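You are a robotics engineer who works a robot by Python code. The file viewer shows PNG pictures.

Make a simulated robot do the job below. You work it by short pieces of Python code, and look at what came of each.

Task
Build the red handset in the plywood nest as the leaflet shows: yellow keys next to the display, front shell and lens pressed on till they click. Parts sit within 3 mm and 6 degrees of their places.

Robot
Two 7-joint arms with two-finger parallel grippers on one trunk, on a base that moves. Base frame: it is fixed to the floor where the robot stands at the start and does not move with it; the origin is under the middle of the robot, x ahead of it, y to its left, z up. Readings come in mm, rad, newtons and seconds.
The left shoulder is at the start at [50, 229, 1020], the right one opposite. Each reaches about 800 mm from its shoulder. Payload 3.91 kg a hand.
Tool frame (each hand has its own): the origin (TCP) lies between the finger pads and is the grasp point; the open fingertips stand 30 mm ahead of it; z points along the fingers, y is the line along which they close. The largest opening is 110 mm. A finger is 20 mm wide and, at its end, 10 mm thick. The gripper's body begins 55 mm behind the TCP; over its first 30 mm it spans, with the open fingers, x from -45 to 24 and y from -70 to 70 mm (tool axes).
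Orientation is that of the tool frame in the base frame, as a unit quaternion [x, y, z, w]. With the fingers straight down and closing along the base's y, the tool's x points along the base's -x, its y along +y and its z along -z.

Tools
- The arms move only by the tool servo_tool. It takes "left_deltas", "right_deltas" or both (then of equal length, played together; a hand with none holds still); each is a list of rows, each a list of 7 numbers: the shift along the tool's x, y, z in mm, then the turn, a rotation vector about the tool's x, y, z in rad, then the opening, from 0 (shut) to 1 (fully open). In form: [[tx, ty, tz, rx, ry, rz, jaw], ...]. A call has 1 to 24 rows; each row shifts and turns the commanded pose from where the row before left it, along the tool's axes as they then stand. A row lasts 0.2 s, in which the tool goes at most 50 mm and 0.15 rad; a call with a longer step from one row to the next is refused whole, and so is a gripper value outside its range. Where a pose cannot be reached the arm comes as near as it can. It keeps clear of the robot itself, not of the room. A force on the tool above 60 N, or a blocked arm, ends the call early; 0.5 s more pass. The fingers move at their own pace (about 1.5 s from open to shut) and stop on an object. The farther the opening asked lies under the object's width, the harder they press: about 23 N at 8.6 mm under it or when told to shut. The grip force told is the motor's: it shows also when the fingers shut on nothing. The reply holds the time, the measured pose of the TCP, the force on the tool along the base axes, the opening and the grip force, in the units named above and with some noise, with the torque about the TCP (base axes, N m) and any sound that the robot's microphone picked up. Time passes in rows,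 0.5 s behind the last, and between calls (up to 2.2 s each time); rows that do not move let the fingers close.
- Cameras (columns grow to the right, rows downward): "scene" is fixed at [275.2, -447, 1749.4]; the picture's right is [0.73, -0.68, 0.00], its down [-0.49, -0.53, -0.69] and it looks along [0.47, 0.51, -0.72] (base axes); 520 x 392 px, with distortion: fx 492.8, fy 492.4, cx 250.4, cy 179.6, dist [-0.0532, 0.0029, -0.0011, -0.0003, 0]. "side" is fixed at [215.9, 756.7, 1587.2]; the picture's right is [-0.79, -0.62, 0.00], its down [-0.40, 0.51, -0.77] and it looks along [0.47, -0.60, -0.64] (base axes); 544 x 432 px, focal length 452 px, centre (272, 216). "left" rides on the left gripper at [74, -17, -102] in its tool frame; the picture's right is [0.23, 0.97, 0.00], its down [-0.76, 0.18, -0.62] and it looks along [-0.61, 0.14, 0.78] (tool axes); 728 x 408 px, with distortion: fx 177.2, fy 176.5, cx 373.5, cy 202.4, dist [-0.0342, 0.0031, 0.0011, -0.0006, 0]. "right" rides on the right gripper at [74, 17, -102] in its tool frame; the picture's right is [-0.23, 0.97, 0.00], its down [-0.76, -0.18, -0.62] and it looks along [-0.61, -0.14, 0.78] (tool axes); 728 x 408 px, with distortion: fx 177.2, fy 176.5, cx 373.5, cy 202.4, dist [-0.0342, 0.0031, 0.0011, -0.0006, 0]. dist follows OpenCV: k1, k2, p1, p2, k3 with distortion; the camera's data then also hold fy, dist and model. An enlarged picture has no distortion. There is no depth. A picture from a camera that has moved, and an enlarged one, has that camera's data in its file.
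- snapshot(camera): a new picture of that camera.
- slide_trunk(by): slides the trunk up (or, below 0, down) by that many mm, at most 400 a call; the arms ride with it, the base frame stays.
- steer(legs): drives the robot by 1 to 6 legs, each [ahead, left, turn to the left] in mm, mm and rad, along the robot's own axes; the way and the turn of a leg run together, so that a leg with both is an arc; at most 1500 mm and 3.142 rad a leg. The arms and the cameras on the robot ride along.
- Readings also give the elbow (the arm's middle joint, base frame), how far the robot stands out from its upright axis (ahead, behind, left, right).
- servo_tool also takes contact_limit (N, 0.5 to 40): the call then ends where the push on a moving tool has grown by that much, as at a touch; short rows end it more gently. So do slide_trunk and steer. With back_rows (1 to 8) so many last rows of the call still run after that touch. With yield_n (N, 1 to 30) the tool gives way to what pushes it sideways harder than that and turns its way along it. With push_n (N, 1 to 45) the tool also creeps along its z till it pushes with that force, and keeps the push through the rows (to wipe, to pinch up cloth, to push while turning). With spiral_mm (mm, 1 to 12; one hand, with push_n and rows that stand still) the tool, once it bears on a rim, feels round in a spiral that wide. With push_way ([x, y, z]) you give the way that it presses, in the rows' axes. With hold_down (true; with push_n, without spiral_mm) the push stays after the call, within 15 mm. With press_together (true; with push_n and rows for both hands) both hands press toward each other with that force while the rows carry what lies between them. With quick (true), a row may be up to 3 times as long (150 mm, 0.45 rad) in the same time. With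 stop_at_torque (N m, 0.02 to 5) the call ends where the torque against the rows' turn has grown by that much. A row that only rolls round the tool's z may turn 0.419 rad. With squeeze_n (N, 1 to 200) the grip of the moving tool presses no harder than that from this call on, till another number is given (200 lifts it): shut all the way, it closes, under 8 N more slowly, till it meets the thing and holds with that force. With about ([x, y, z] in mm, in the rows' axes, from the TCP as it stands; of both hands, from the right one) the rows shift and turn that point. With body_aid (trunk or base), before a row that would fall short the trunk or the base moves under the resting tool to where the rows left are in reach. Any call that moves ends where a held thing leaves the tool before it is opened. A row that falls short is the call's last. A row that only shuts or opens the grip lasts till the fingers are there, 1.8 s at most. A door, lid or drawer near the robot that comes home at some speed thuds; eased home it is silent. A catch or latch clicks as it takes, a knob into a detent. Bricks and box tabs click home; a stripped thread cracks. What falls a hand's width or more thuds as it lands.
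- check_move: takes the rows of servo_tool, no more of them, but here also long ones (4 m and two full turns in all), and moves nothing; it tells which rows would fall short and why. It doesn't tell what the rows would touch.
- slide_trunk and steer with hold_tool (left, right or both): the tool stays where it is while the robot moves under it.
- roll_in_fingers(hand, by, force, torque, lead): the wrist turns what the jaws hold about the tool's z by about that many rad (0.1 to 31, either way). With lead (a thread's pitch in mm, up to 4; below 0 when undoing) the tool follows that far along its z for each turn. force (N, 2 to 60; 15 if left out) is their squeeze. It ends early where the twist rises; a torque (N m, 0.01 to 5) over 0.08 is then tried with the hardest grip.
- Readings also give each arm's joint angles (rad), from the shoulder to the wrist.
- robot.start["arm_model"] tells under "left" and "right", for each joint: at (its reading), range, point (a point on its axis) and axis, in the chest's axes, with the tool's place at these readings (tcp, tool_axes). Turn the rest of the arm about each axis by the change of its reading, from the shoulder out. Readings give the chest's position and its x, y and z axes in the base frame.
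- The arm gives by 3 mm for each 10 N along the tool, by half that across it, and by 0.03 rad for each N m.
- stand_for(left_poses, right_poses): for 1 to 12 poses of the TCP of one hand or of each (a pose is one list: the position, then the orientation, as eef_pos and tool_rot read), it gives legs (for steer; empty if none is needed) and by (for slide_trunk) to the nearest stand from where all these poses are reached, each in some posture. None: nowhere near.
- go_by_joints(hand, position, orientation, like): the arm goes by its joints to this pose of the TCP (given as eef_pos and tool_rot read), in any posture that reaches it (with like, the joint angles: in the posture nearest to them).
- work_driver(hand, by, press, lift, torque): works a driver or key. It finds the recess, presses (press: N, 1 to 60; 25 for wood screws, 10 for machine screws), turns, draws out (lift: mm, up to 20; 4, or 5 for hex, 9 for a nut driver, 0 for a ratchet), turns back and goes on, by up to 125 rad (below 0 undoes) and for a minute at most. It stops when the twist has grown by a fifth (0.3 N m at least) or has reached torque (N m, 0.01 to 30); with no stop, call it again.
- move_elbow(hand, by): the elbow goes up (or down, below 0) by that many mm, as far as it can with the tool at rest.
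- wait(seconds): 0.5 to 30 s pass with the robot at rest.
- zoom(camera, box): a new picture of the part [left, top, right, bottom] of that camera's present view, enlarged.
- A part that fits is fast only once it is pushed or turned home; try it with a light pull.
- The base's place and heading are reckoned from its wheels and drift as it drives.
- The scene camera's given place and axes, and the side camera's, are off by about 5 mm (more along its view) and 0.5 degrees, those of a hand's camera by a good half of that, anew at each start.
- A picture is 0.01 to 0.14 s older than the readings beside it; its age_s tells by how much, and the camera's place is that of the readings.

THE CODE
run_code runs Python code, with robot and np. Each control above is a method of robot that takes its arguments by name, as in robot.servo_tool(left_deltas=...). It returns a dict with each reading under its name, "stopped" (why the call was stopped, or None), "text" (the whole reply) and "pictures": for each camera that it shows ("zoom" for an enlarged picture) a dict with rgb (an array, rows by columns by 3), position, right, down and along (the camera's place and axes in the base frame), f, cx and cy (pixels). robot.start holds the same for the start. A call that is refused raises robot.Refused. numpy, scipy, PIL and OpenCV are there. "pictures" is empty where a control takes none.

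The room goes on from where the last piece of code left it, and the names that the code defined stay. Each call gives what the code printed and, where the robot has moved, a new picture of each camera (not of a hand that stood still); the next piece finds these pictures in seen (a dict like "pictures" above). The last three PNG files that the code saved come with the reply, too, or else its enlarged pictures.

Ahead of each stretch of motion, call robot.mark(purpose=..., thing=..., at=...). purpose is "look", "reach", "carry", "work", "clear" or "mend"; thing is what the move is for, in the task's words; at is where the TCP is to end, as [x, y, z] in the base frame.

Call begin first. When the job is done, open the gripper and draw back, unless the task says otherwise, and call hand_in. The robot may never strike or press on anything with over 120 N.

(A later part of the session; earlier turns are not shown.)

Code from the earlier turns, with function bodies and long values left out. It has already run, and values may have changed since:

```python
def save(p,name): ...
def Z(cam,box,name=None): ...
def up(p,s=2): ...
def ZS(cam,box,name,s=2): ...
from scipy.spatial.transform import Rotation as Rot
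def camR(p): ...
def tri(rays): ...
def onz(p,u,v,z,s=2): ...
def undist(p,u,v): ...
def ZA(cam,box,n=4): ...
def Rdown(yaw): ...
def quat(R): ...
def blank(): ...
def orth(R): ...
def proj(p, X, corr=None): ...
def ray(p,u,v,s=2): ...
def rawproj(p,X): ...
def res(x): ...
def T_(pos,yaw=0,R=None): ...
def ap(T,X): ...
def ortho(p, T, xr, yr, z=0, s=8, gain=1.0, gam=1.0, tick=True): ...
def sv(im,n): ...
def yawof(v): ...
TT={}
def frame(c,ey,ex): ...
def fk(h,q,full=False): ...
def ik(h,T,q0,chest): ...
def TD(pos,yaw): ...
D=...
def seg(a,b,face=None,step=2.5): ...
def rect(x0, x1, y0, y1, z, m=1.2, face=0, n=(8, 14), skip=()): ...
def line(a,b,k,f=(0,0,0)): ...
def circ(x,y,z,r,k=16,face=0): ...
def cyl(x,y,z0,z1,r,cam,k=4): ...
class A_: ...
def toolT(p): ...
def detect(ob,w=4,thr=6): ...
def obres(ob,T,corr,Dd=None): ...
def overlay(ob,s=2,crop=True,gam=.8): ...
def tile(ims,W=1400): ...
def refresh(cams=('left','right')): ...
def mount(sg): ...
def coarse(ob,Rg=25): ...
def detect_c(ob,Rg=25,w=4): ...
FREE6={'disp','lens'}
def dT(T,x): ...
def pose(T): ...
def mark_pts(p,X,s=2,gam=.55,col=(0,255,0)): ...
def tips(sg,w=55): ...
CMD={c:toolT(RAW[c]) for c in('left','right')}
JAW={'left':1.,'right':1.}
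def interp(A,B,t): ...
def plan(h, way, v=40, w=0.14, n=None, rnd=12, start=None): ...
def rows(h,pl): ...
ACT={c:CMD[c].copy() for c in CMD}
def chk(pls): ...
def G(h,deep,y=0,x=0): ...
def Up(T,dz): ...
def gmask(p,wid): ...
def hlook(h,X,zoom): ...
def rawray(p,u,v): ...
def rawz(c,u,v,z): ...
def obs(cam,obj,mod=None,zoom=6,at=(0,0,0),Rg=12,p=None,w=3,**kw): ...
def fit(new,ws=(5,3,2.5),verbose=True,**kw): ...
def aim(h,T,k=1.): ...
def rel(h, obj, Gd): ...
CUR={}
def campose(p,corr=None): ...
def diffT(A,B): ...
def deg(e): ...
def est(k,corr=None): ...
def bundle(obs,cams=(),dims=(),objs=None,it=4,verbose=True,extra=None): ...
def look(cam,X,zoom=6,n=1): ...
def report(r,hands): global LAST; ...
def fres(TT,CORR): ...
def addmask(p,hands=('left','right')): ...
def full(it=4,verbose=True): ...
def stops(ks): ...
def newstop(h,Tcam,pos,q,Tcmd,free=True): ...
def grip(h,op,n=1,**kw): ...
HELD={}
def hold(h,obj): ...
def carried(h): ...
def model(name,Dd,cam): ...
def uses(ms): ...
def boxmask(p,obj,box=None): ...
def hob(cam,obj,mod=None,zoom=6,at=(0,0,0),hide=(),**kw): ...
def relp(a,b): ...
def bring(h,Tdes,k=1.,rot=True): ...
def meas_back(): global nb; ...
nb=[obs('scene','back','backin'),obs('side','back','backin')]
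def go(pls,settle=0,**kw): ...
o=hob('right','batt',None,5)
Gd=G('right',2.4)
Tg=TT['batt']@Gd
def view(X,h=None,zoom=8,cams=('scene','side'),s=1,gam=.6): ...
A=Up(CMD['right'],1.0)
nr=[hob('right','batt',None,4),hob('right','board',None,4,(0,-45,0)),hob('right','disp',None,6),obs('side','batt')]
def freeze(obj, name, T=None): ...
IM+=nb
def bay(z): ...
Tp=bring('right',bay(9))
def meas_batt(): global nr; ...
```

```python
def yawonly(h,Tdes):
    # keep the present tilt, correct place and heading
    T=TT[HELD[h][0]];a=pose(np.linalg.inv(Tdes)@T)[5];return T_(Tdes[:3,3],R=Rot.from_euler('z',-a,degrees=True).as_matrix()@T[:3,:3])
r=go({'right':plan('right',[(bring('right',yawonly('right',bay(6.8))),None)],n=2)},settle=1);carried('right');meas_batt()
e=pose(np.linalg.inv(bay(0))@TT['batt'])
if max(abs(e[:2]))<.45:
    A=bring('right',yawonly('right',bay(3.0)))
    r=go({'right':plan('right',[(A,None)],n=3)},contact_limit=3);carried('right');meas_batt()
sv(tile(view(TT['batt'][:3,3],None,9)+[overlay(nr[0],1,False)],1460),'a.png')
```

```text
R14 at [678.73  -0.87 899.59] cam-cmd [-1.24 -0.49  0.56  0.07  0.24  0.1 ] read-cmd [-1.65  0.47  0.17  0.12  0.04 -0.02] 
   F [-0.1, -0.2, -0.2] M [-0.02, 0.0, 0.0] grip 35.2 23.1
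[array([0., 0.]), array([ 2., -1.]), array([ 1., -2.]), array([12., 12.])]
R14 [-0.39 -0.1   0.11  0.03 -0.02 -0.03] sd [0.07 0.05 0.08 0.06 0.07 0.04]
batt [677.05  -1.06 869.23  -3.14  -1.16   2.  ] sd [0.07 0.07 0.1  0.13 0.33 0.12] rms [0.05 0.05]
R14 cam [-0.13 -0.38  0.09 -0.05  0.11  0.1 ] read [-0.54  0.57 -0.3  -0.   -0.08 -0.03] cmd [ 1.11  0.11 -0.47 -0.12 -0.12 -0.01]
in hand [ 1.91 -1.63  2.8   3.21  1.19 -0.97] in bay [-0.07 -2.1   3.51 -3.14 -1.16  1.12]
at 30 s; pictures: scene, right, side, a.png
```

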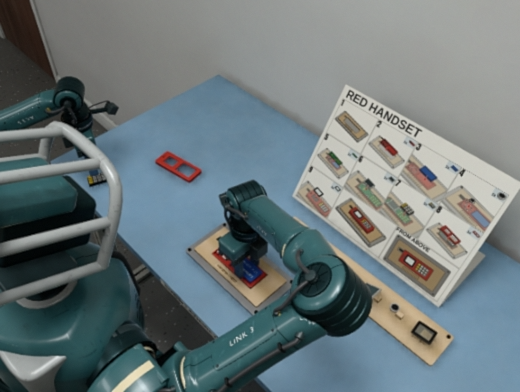

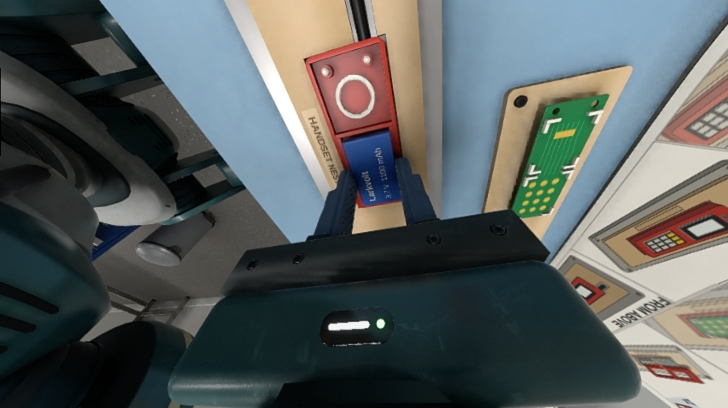

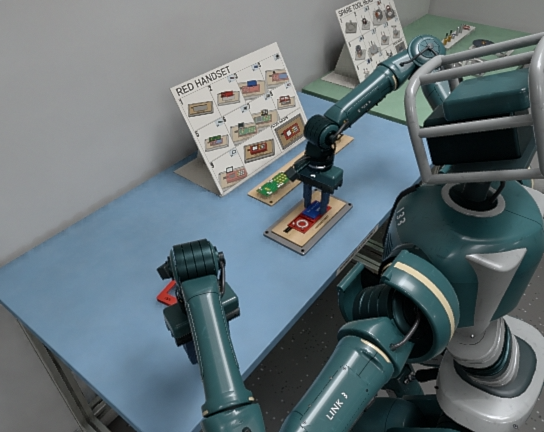

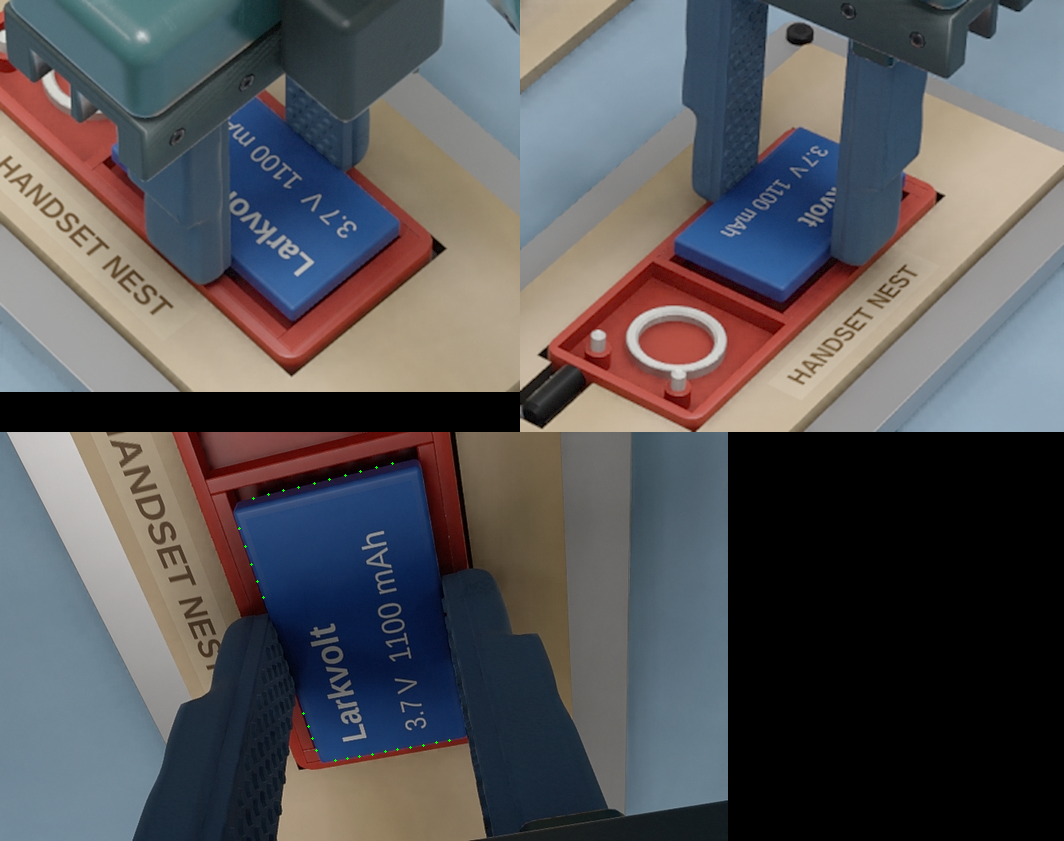

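```python
HELD['right']=('batt',np.linalg.inv(dT(Gd,np.r_[.54,-1.01,-.1,np.radians([.02,.2,-.17])])))
def meas(h,static,held,goal=None,Rg=4):
    # static / held: lists of functions that give observations
    global ns,nh
    carried(h);ns=[f() for f in static];fit(ns,cams=[CUR[h]],objs=[],ws=(3,2.5),verbose=False);carried(h);obj=HELD[h][0]
    nh=[f() for f in held];fit(ns+nh,cams=[CUR[h]],objs=[obj],ws=(3,2.5),verbose=False)
    print('  off',[o['off'].tolist() for o in ns+nh if 'off' in o],'rms',np.array([o['rms'] for o in ns+nh]),'n',[len(o['idx']) for o in ns+nh])
    print('  est-cmd',deg(diffT(ACT[h],CMD[h])),'in hand',rel(h,obj,GD[h]));hold(h,obj)
    if goal is not None:
        e=pose(np.linalg.inv(goal)@TT[obj]);print('  against goal',e);return e
GD={'right':Gd}
mb=lambda:meas('right',[lambda:hob('right','back','backin',3.5,(0,30,0),['batt']),lambda:hob('right','nest','ply',2.4,(0,20,0),['batt'])],[lambda:hob('right','batt',None,4,Rg=4),lambda:obs('side','batt',Rg=3),lambda:obs('scene','batt',Rg=3)],bay(0))
e=mb();sv(tile([overlay(o,2) for o in nh],1460),'a.png')
```

```text
off [[0.0, 0.0], [1.0, 2.0], [0.0, 0.0], [0.0, 0.0], [3.0, 1.0]] rms [0.25 0.1  0.08 0.06 0.45] n [98, 39, 29, 25, 20]
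  est-cmd [-1.06 -0.25  0.38  0.21  0.17  0.03] in hand [ 0.42 -0.97 -0.03  0.09  0.12 -0.24]
  against goal [ 0.88 -1.17  6.33  0.09 -0.08  0.38]
at 30 s; pictures: a.png
```

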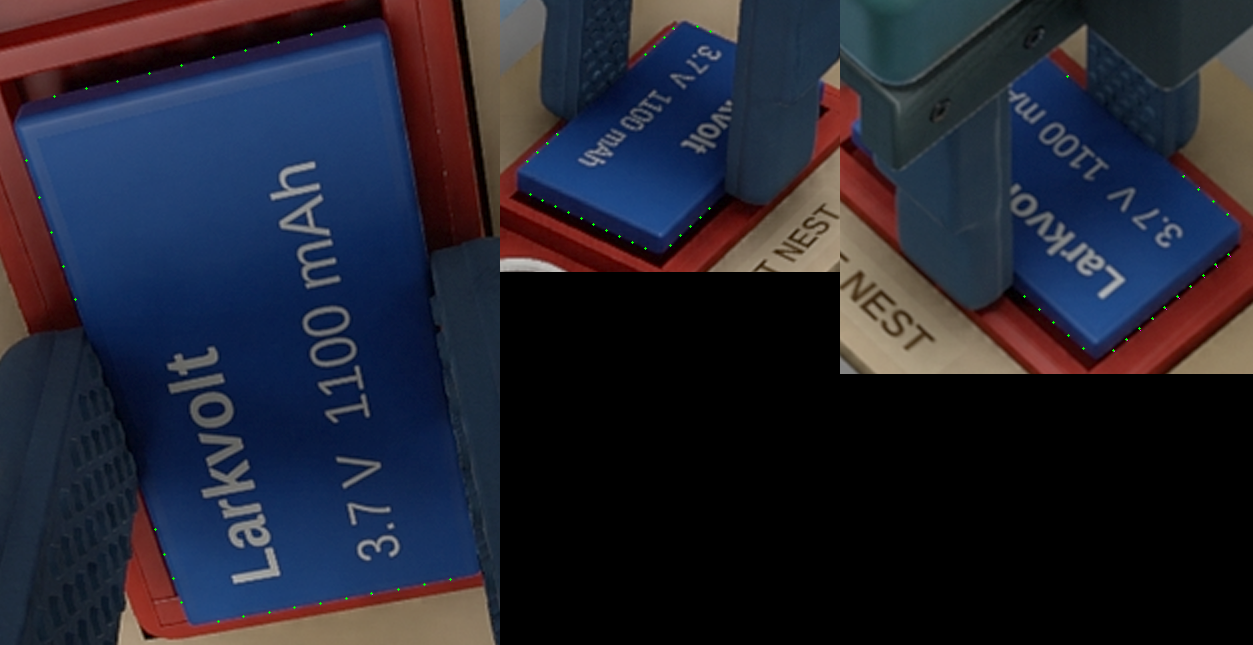

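```python
pS=look('scene',ap(TT['back'],[0,-20,0]),7);pD=look('side',ap(TT['back'],[0,5,0]),7)
ims=[ortho(ns[0]['p'],TT['back'],(-28,28),(0,66),z=z,s=10,gam=.7) for z in(0,-3)]+[ortho(p,TT['back'],(-28,28),(-66,20),z=0,s=8,gam=.6) for p in(pS,pD)]
sv(tile(ims,1400),'a.png')
```

```text
at 30 s; pictures: a.png
```

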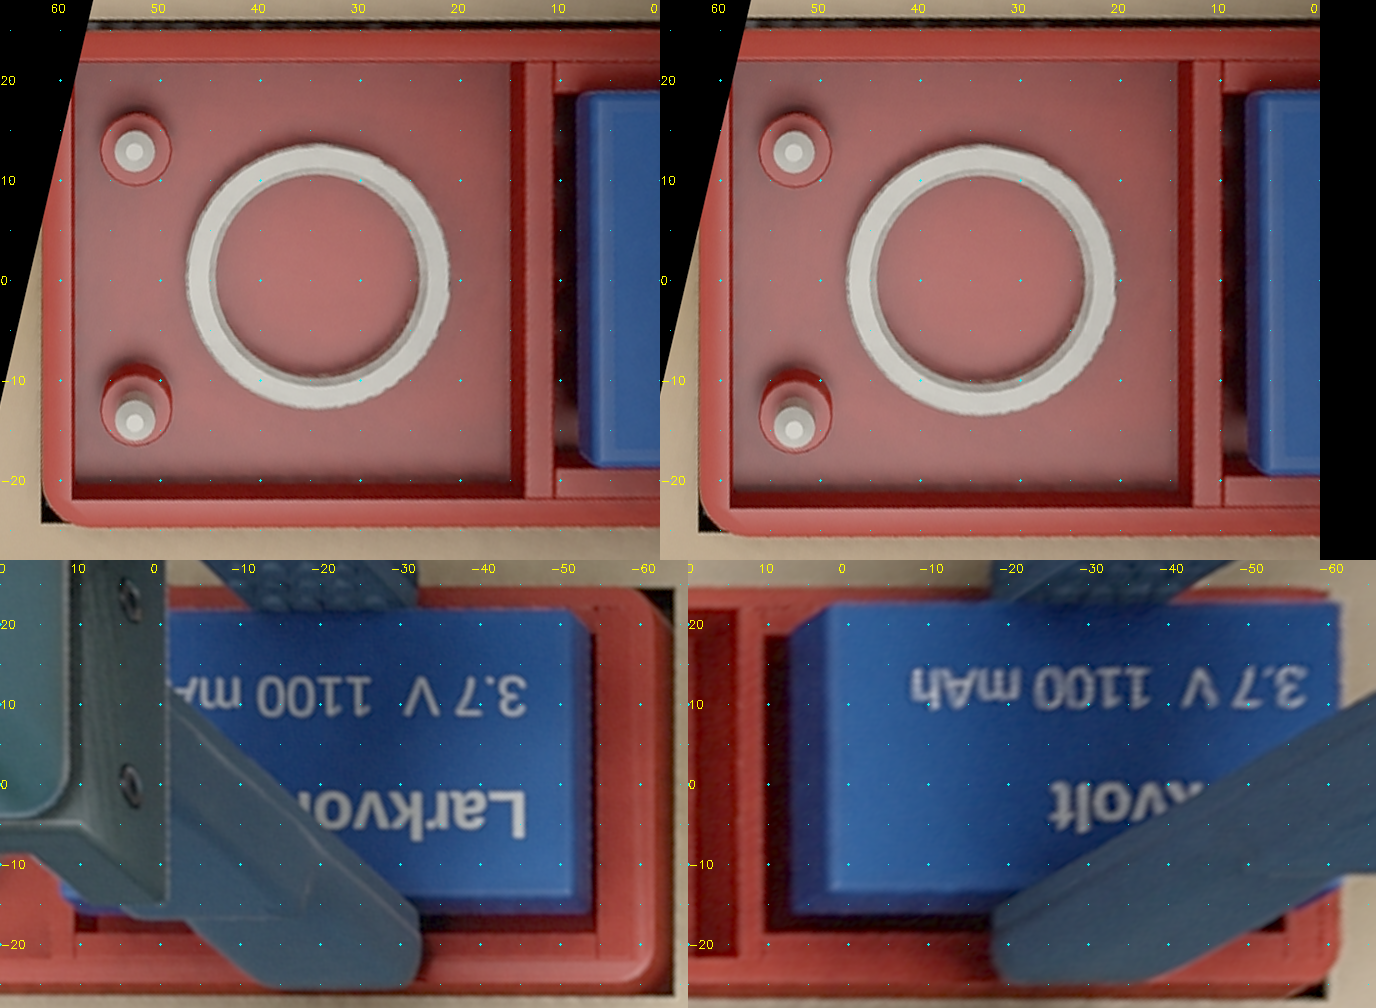

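```python
def nudge(h,goal,z,gain=.85,n=1,**kw):
    T=TT[HELD[h][0]];Td=yawonly(h,goal@T_([0,0,z]));Td2=interp(T,Td,gain);Td2[2,3]=Td[2,3]
    return go({h:plan(h,[(bring(h,Td2),None)],n=n)},**kw)
r=nudge('right',bay(0),5.9,settle=1);e=mb()
if max(abs(e[:2]))<.5:
    r=nudge('right',bay(0),3.0,.5,n=3,contact_limit=3);e=mb()
sv(tile(view(TT['batt'][:3,3],None,9)+[overlay(nh[0],1,False)],1460),'a.png')
```

```text
R15 at [677.56  -0.   900.08] cam-cmd [-1.81 -0.25  1.56  0.1   0.28 -0.16] read-cmd [-2.68 -0.21  1.    0.2  -0.04 -0.19] 
   F [0.2, 0.5, 0.4] M [0.02, 0.03, 0.03] grip 35.2 23.0
  off [[3.0, 2.0], [2.0, 2.0], [0.0, 0.0], [-3.0, 2.0], [3.0, 3.0]] rms [0.26 0.04 0.08 0.1  0.18] n [111, 40, 29, 25, 20]
  est-cmd [-1.67  0.15  0.84  0.19  0.15 -0.21] in hand [ 0.53 -1.02 -0.16  0.1   0.37 -0.25]
  against goal [-0.45  0.28  6.49  0.06 -0.35 -0.17]
R16 at [676.7    1.88 898.96] cam-cmd [-1.9   2.37  3.    0.11  0.16 -0.15] read-cmd [-2.51  1.42  4.29  0.12  0.04 -0.11] 
   F [0.2, -0.8, -0.2] M [-0.01, 0.01, 0.01] grip 35.2 23.1
  >> stopped in row 3 (right hand): the force on the tool changed by as much as was asked; the commanded pose now lies on the row's line, as far along as the tool got ["stopped in row 3 (right hand): the force on the tool changed by as much as was asked; the commanded pose now lies on the row's line, as far along as the tool got"]
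  off [[-7.0, -5.0], [-3.0, 3.0], [-1.0, 0.0], [0.0, 0.0], [3.0, 3.0]] rms [0.21 0.06 0.03 0.04 0.05] n [98, 39, 29, 25, 20]
  est-cmd [-1.23  0.91  2.75  0.19  0.04 -0.25] in hand [ 0.42 -1.18 -0.2   0.16  0.07 -0.13]
  against goal [ 0.25  1.02  4.95 -0.01 -0.15 -0.24]
at 32 s; pictures: scene, side, a.png
```

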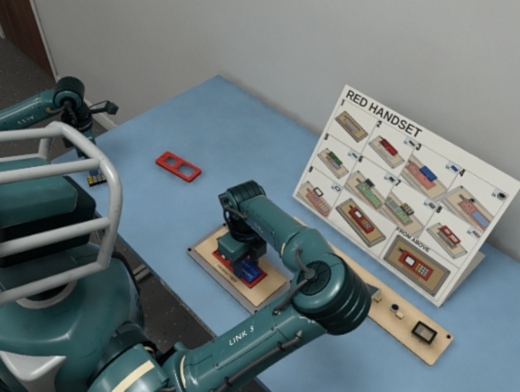

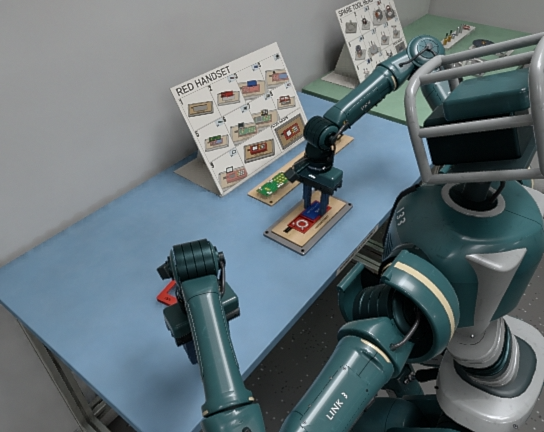

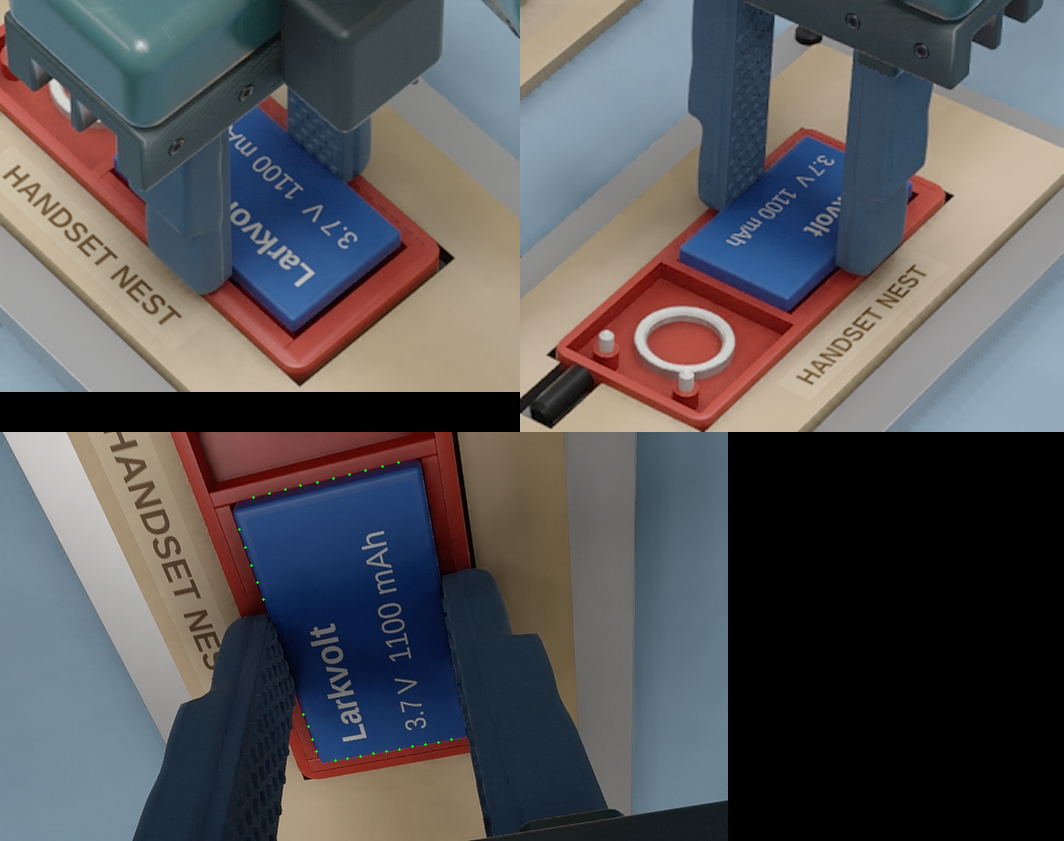

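```python
CMD['right'][2,3]+=2.2
A=bring('right',yawonly('right',bay(0)@T_([0.1,0.25,4.9])),rot=False)
r=go({'right':[(A,0),(Up(A,-.3),0),(Up(A,-1.2),0),(Up(A,-2.2),0)]},contact_limit=4);e=mb()
sv(tile(view(TT['batt'][:3,3],None,9),1460),'a.png')
```

```text
R17 at [678.26  -0.12 897.45] cam-cmd [-1.59  0.69  2.54  0.09  0.01 -0.15] read-cmd [-0.47  1.99  1.83  0.12  0.04 -0.11] 
   F [-0.5, 0.0, 1.3] M [-0.04, 0.0, 0.01] grip 35.2 23.3
  off [[1.0, -3.0], [1.0, 1.0], [0.0, 0.0], [-1.0, 1.0], [-1.0, 0.0]] rms [0.16 0.06 0.08 0.28 0.22] n [102, 40, 29, 25, 16]
  est-cmd [-0.96  0.33  1.88  0.07 -0.   -0.22] in hand [ 0.83 -1.36 -0.08  0.58  0.7  -0.39]
  against goal [ 0.27 -0.41  3.9  -0.56 -0.82  0.06]
at 33 s; pictures: scene, side, a.png
```

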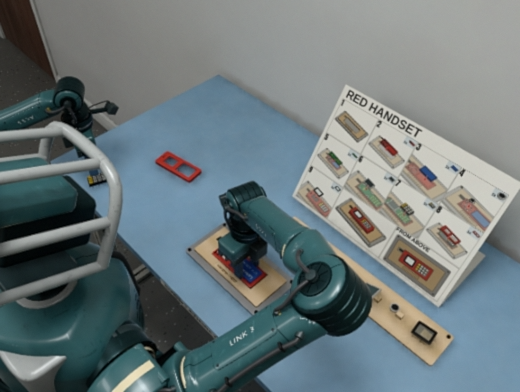

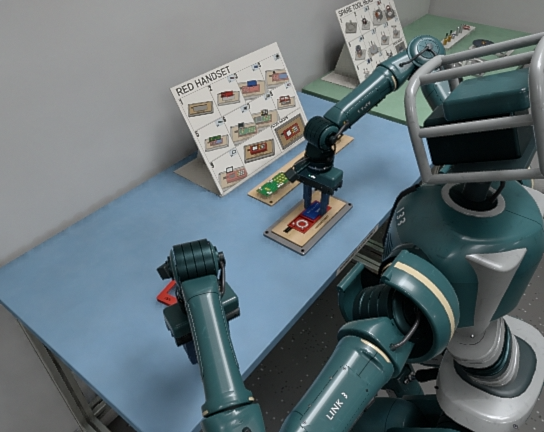

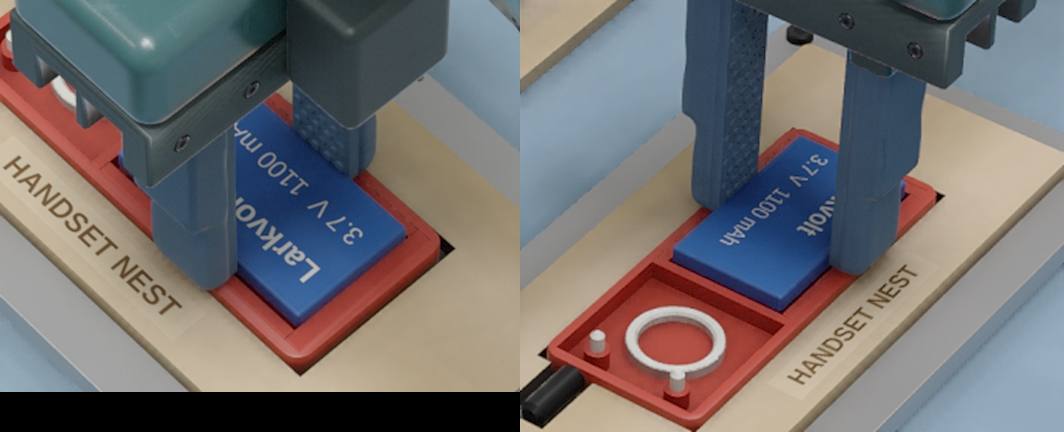

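```python
def release(h,op,thing,up0=.6,lift=(5,20)):
    A=Up(CMD[h],up0);robot.mark(purpose='clear',thing=thing,at=Up(ACT[h],lift[-1])[:3,3].tolist())
    r=go({h:[(A,op/110),(A,op/110),(A,op/110)]+[(Up(A,z),op/110) for z in lift]});HELD.pop(h,None);return r
TIP=31.3
def G(h,deep,y=0,x=0): return T_([x,y,TIP-deep],R=Rdown(np.radians(-90 if h=='left' else 90)))
r=release('right',44,'battery',1.0)
TT['spk']=T_(TT['spk'][:3,3],-18)
for o in IM:
    if o['obj']=='spk': detect(o,2.5)
GD['right']=G('right',3.3,0.5);Tg=TT['spk']@GD['right']
robot.mark(purpose='reach',thing='speaker',at=Tg[:3,3].tolist())
Tc=aim('right',Tg)
r=go({'right':plan('right',[(Up(interp(CMD['right'],Tc,.15),22),42),(Up(Tc,48),34),(Up(Tc,16),34)],v=36)},settle=1)
TT['batt']=bay(-1.5)
n1=[hob('right','spk',None,6),hob('right','disp',None,5),obs('side','spk',Rg=4)];print([o['off'] for o in n1])
fit(n1,cams=[CUR['right']],objs=['spk'],ws=(3,2.5));print(rel('right','spk',GD['right']))
sv(tile(view(TT['back'][:3,3],None,7)+[overlay(n1[0],1,False)]+view(TT['spk'][:3,3],'right',9,('side',)),1460),'a.png')
```

```text
R18 at [677.89  -0.55 918.99] cam-cmd [-2.25  0.05  2.42  0.11  0.05 -0.22] read-cmd [-1.27  0.89  3.03  0.12  0.04 -0.11] 
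   F [-0.5, -0.2, -1.3] M [0.01, 0.03, 0.03] grip 43.9 0.1
R19 at [ 838.21 -271.04  903.29] cam-cmd [-1.96 -1.56  2.    0.   -0.18  0.05] read-cmd [-2.17 -1.48  0.82 -0.07 -0.09  0.02] 
   F [-0.5, -0.4, 0.6] M [0.02, -0.04, -0.04] grip 34.9 0.1
[array([-5.,  4.]), array([-3.,  7.]), array([-1.,  0.])]
R19 [ 0.96  0.53  0.3   0.02  0.02 -0.16] sd [0.1  0.05 0.14 0.06 0.07 0.06]
spk [ 839.18 -269.5   860.7     0.      0.    -18.  ] sd [ 0.06  0.08  0.08 57.3 ] rms [0.13 0.25]
[ 0.3  -1.47 14.89 -0.07 -0.19  0.03]
at 37 s; pictures: scene, right, side, a.png
```

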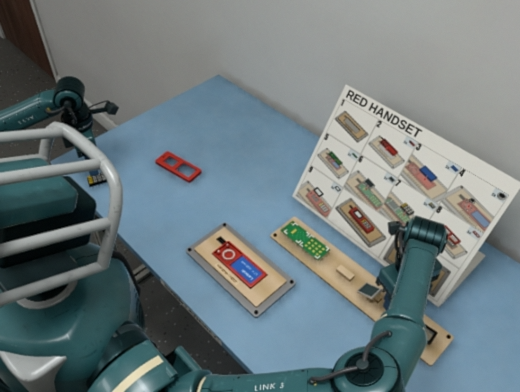

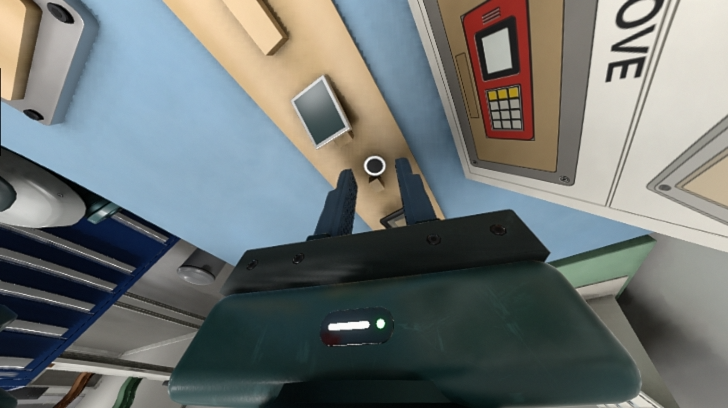

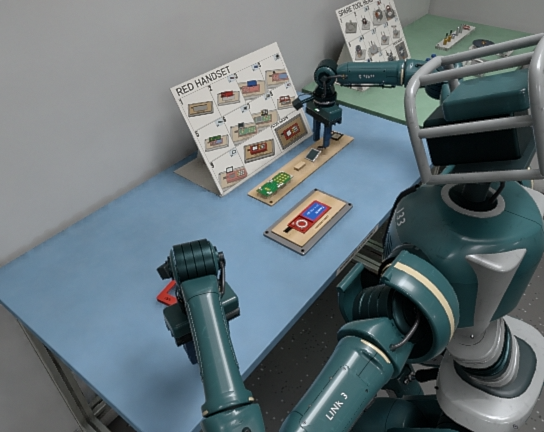

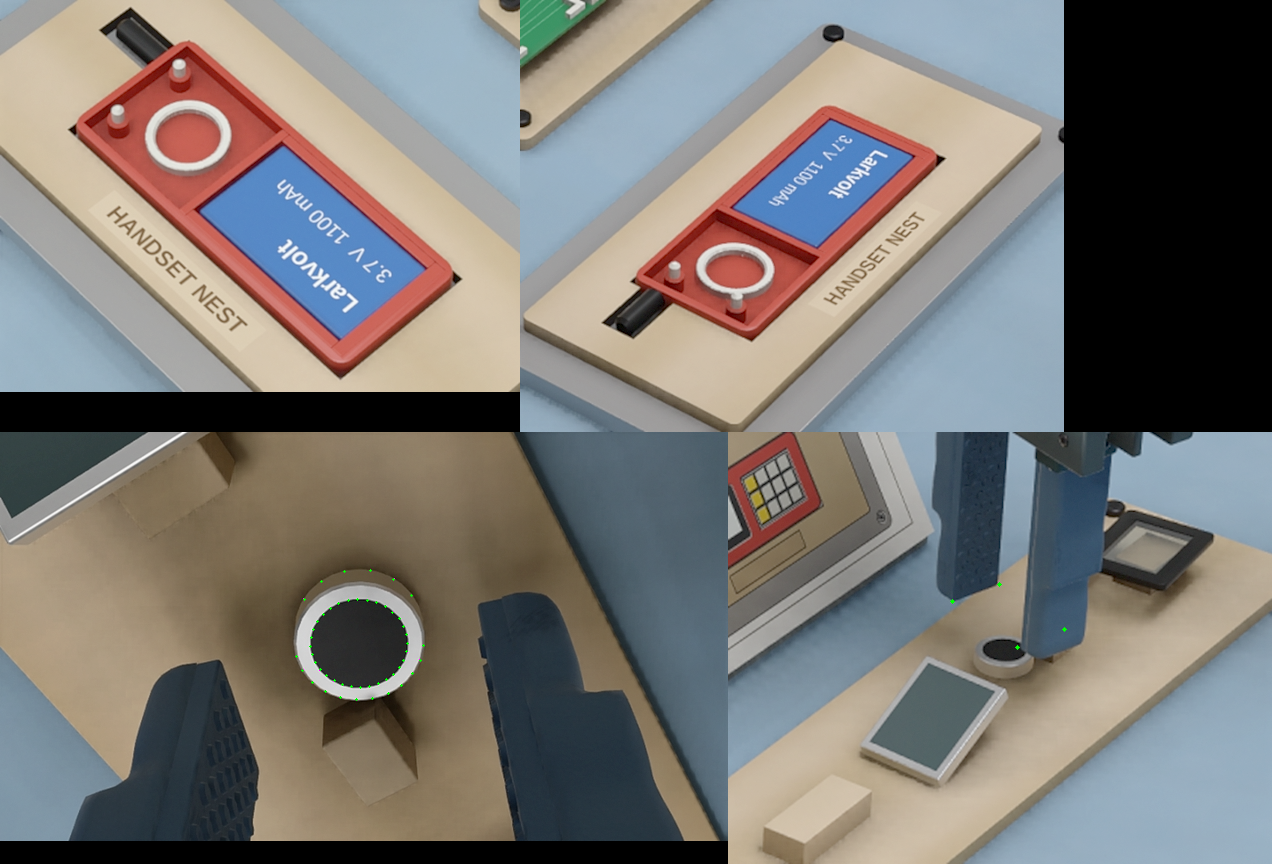

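```python
GD['right']=G('right',3.6,0.5);Tg=TT['spk']@GD['right']
r=go({'right':plan('right',[(aim('right',Tg),None)],n=3)},settle=1)
def m1():
    global n1
    n1=[hob('right','spk',None,6),hob('right','disp',None,5),obs('side','spk',Rg=3)]
    fit(n1,cams=[CUR['right']],objs=['spk'],ws=(3,2.5),verbose=False);e=rel('right','spk',GD['right']);print([o['off'] for o in n1],pose(TT['spk']),e);return e
e=m1()
if abs(e[2])<1.5 and max(abs(e[:2]))<2.5:
    A=Up(CMD['right'],-e[2]*.8 if abs(e[2])>.4 else 0)
    r=go({'right':[(A,27/110),(A,0)]});e=m1()
sv(tile([overlay(n1[0],1,False)]+view(TT['spk'][:3,3],'right',10,('side',)),1460),'a.png')
```

```text
R20 at [ 837.38 -268.11  889.07] cam-cmd [-3.47 -0.29  2.06  0.19 -0.02 -0.07] read-cmd [-2.64  0.13  2.71  0.2   0.18 -0.11] 
   F [1.1, -0.1, -0.2] M [0.01, 0.0, 0.02] grip 34.9 0.0
[array([-1.,  6.]), array([0., 8.]), array([0., 0.])] [ 839.14 -269.49  860.71    0.      0.    -18.  ] [-1.83  1.07  0.44  0.15  0.27 -0.07]
R21 at [ 839.26 -267.8   889.77] cam-cmd [-2.27 -0.58  3.1   0.14  0.04 -0.07] read-cmd [-2.44  1.53  3.76  0.2   0.18 -0.11] 
   F [0.4, 0.7, 0.4] M [0.0, 0.03, -0.04] grip 18.4 22.6
[array([-6.,  5.]), array([6., 7.]), array([-3.,  3.])] [ 838.25 -267.76  861.95    0.      0.    -18.  ] [ 0.27  0.66 -0.68  0.11  0.27  0.02]
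at 39 s; pictures: scene, right, side, a.png
```

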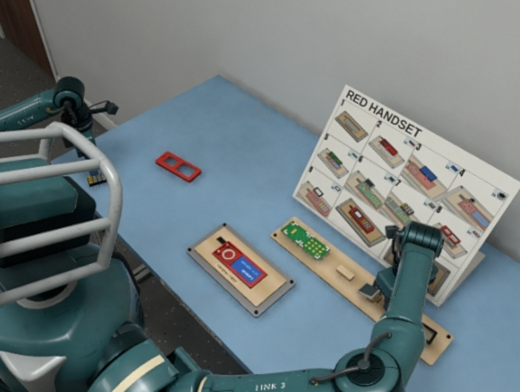

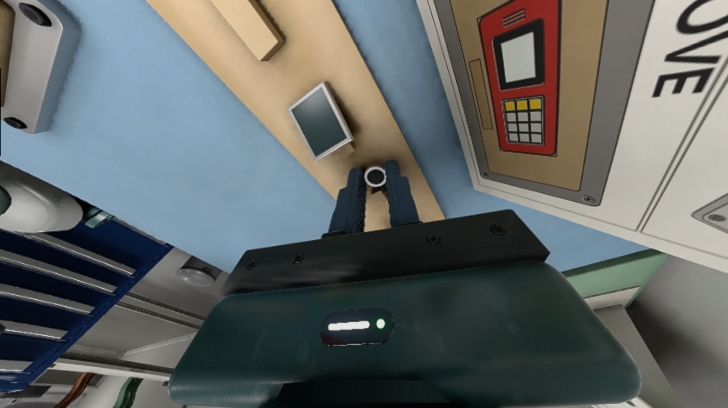

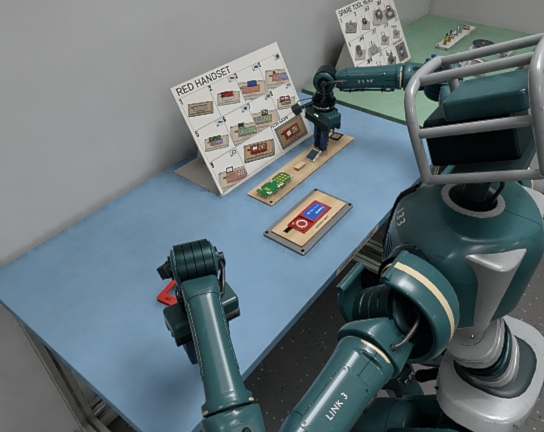

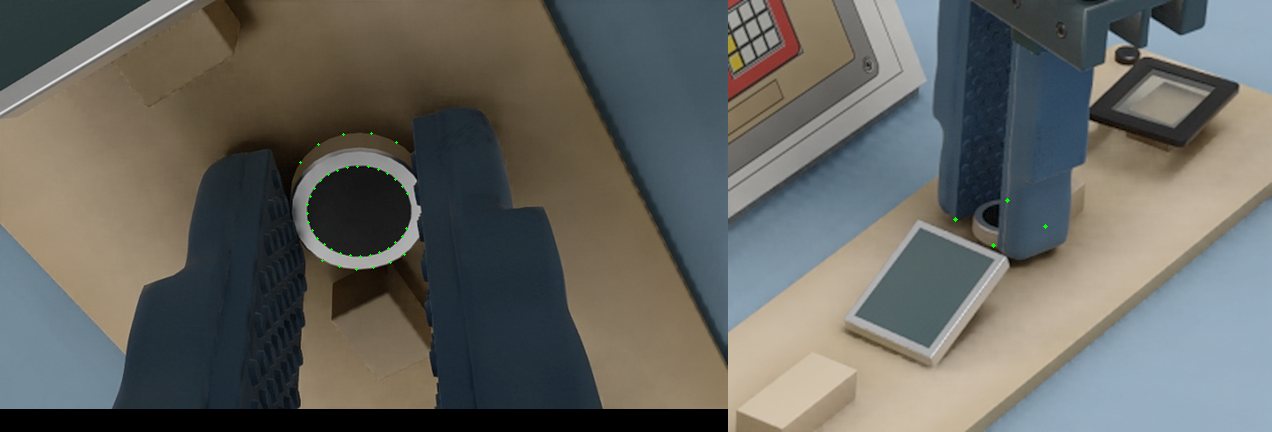

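```python
freeze('spk','spk0',T_([839.18,-269.5,860.7],-18))
nb=[obs('scene','back','backin',Rg=3,sel=lambda X:(X[:,1]>12)|(np.abs(X[:,0])>20)|(X[:,1]<-58)),obs('side','back','backin',Rg=3,sel=lambda X:(X[:,1]>12)|(np.abs(X[:,0])>20)|(X[:,1]<-58))];fit(nb,ws=(2.5,));print(relp('back','nest'))
hold('right','spk')
def rebase(h): CMD[h][:3,3]=ACT[h][:3,3]
rebase('right')
def ring(z): return TT['back']@T_([0,33.9,z])
Tp=bring('right',ring(6.5))
robot.mark(purpose='carry',thing='speaker',at=Up(Tp,-5)[:3,3].tolist())
r=go({'right':plan('right',[(Up(CMD['right'],48),None),(Up(Tp,36),None),(Tp,None)],v=32)},settle=2)
SELB=lambda X:(X[:,1]>12)|(np.abs(X[:,0])>20)|(X[:,1]<-58)
ms=lambda:meas('right',[lambda:hob('right','back','backin',3.5,(0,30,0),['spk'],sel=SELB),lambda:hob('right','nest','ply',2.2,(0,60,0),['spk']),lambda:hob('right','board',None,4)],[lambda:hob('right','spk',None,6,Rg=4),lambda:obs('side','spk',zoom=8,Rg=4),lambda:obs('scene','spk',zoom=8,Rg=4)],ring(0))
e=ms();sv(tile([overlay(o,1,False) for o in[nh[0],ns[1]]+nh[1:]],1460),'a.png')
```

```text
back [677.74  23.19 865.71   0.     0.     0.94] sd [0.06 0.04 0.05 0.07] rms [0.07 0.08]
[0.58 0.76 2.92 0.   0.   0.19]
R22 at [676.55  58.38 896.63] cam-cmd [-1.99  0.69 -2.47 -0.21  0.19 -0.16] read-cmd [-1.53 -0.15 -2.73 -0.33  0.08 -0.1 ] 
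   F [0.9, 0.1, 2.4] M [-0.05, 0.03, 0.01] grip 18.4 23.0
  >> None ['left_mean force: [0.15, 0.23, 0.07]', 'right_mean force: [0.18, -0.22, 1.81]']
  off [[3.0, -3.0], [2.0, 0.0], [3.0, -3.0], [0.0, 0.0], [2.0, 3.0], [3.0, 4.0]] rms [0.13 0.16 0.06 0.24 0.09 0.07] n [34, 67, 53, 39, 14, 18]
  est-cmd [-1.68  0.19 -2.09 -0.21  0.08 -0.23] in hand [0.39 1.39 0.8  0.14 0.24 0.03]
  against goal [-1.81 -0.72  2.94 -0.42  0.01 -0.13]
at 43 s; pictures: scene, right, side, a.png
```

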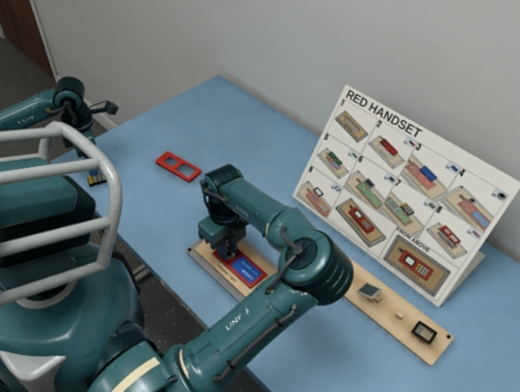

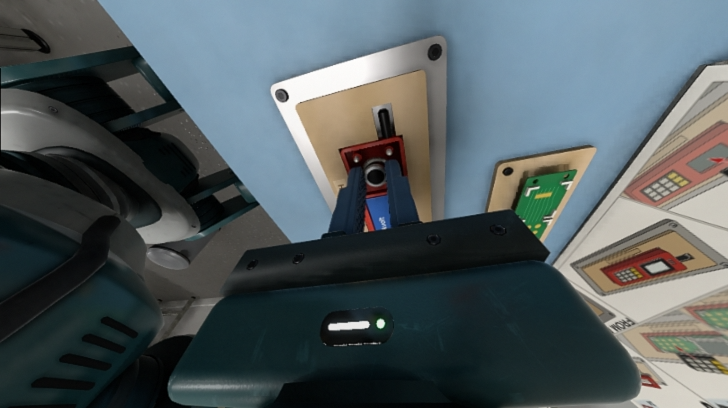

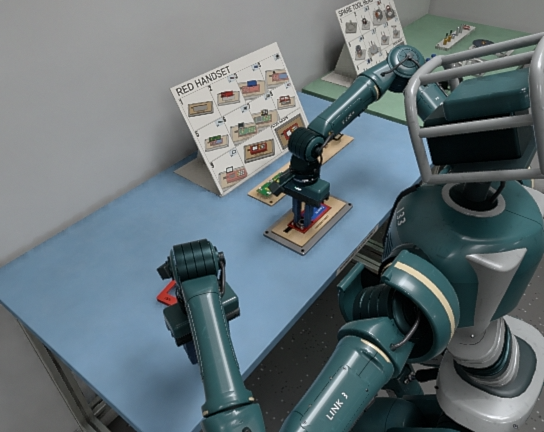

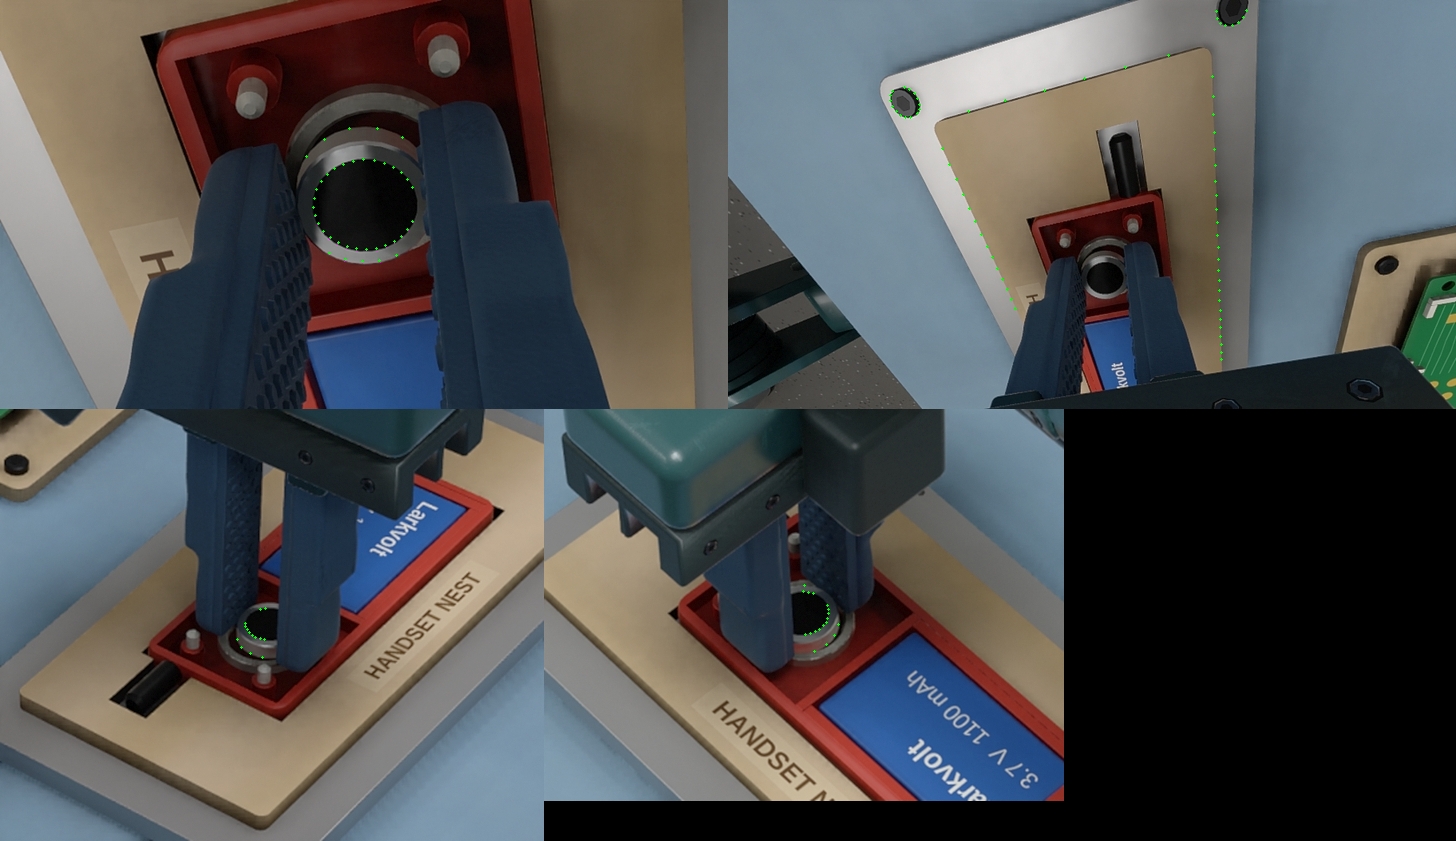

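```python
r=nudge('right',ring(0),3.9,.8,n=2,settle=1);e=ms()
if np.hypot(*e[:2])<.65:
    r=nudge('right',ring(0),.6,.4,n=3,contact_limit=3);e=ms()
sv(tile([overlay(o,1,False) for o in nh],1800),'a.png')
```

```text
R23 at [677.94  58.86 898.49] cam-cmd [-1.64 -0.63 -1.5  -0.25  0.07 -0.13] read-cmd [-2.06  0.65 -1.89 -0.33  0.08 -0.04] 
   F [-0.2, 0.3, 0.3] M [0.0, 0.0, -0.02] grip 18.4 22.9
  off [[1.0, 0.0], [1.0, 0.0], [6.0, -1.0], [-1.0, 1.0], [0.0, 1.0], [0.0, 1.0]] rms [0.09 0.16 0.05 0.28 0.08 0.05] n [31, 69, 53, 40, 14, 18]
  est-cmd [-1.35 -0.22 -2.18 -0.2   0.11 -0.28] in hand [0.35 1.4  0.87 0.18 0.2  0.03]
  against goal [-0.03 -0.58  3.74 -0.45  0.08 -0.07]
R24 at [678.09  59.09 896.21] cam-cmd [-1.76 -0.5  -0.53 -0.24  0.25 -0.31] read-cmd [-1.37  0.51 -1.15 -0.33  0.08 -0.23] 
   F [-0.3, 0.7, 0.7] M [-0.05, -0.02, -0.03] grip 18.4 22.7
  off [[0.0, 0.0], [-1.0, -1.0], [1.0, -2.0], [-1.0, 1.0], [1.0, 0.0], [0.0, 0.0]] rms [0.14 0.16 0.05 0.27 0.1  0.07] n [28, 67, 53, 39, 14, 17]
  est-cmd [-0.79 -0.4  -1.05 -0.23  0.05 -0.35] in hand [0.26 1.4  0.69 0.21 0.17 0.03]
  against goal [ 0.64 -0.56  1.92 -0.51  0.05 -0.12]
at 44 s; pictures: scene, side, a.png
```

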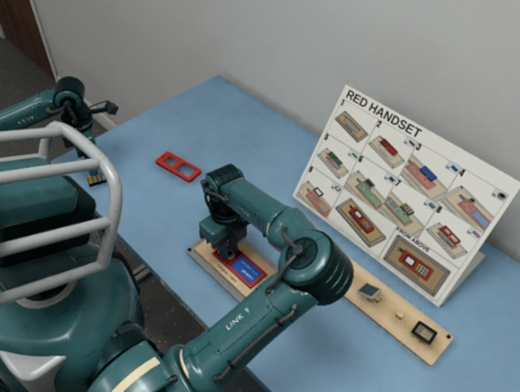

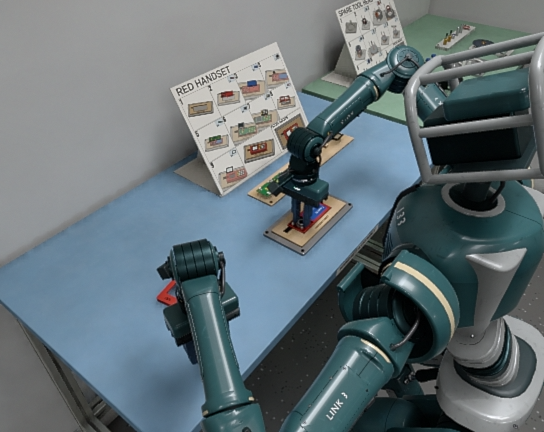

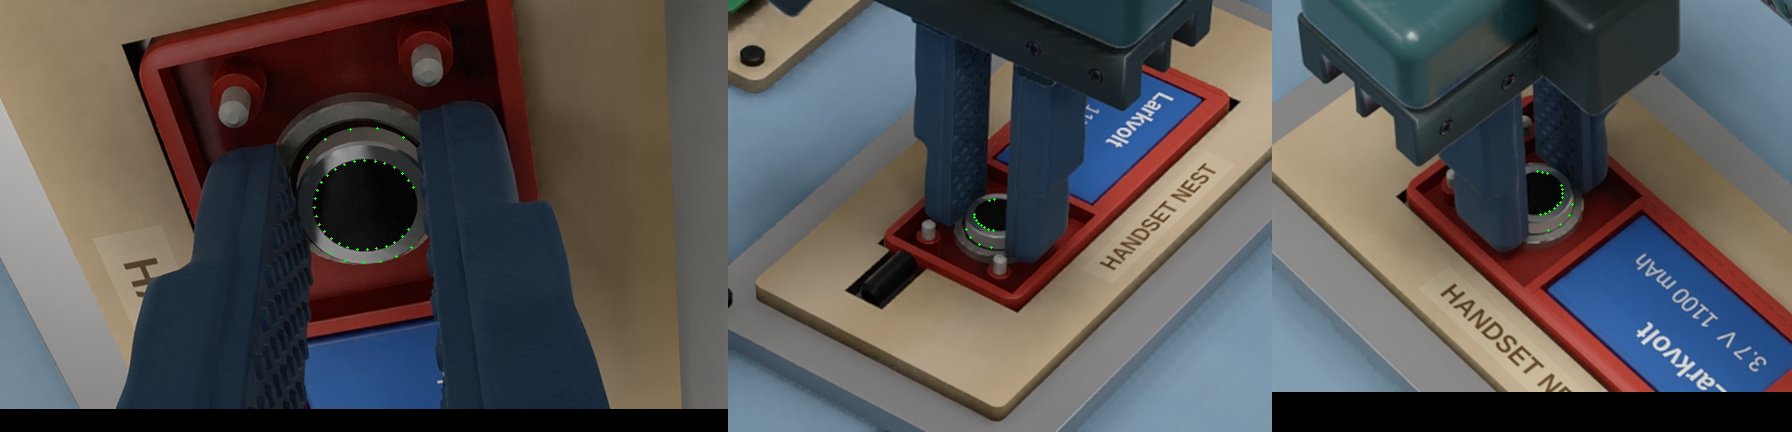

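```python
r=nudge('right',ring(0),.4,.55,n=2,contact_limit=3,settle=1);e=ms()
sv(tile([up(look(c,TT['spk'][:3,3],z),1) for c,z in[('right',8),('scene',14),('side',14)]],1800)*1.5,'a.png')
```

```text
R25 at [678.69  58.69 894.26] cam-cmd [-0.08 -1.7  -0.92 -0.12  0.08 -0.37] read-cmd [ 0.79 -1.09 -1.64 -0.17  0.08 -0.38] 
   F [-0.2, -1.4, 1.7] M [0.0, -0.02, -0.03] grip 18.4 23.2
  off [[4.0, 1.0], [1.0, -1.0], [2.0, -2.0], [-1.0, 0.0], [1.0, -1.0], [0.0, 0.0]] rms [0.23 0.4  0.09 0.25 0.16 0.1 ] n [28, 67, 45, 39, 12, 15]
  est-cmd [-0.69 -0.68 -1.17 -0.17 -0.11 -0.39] in hand [0.23 1.37 0.59 0.25 0.17 0.04]
  against goal [ 0.48 -0.49  0.38 -0.49 -0.11 -0.11]
at 45 s; pictures: scene, side, a.png
```

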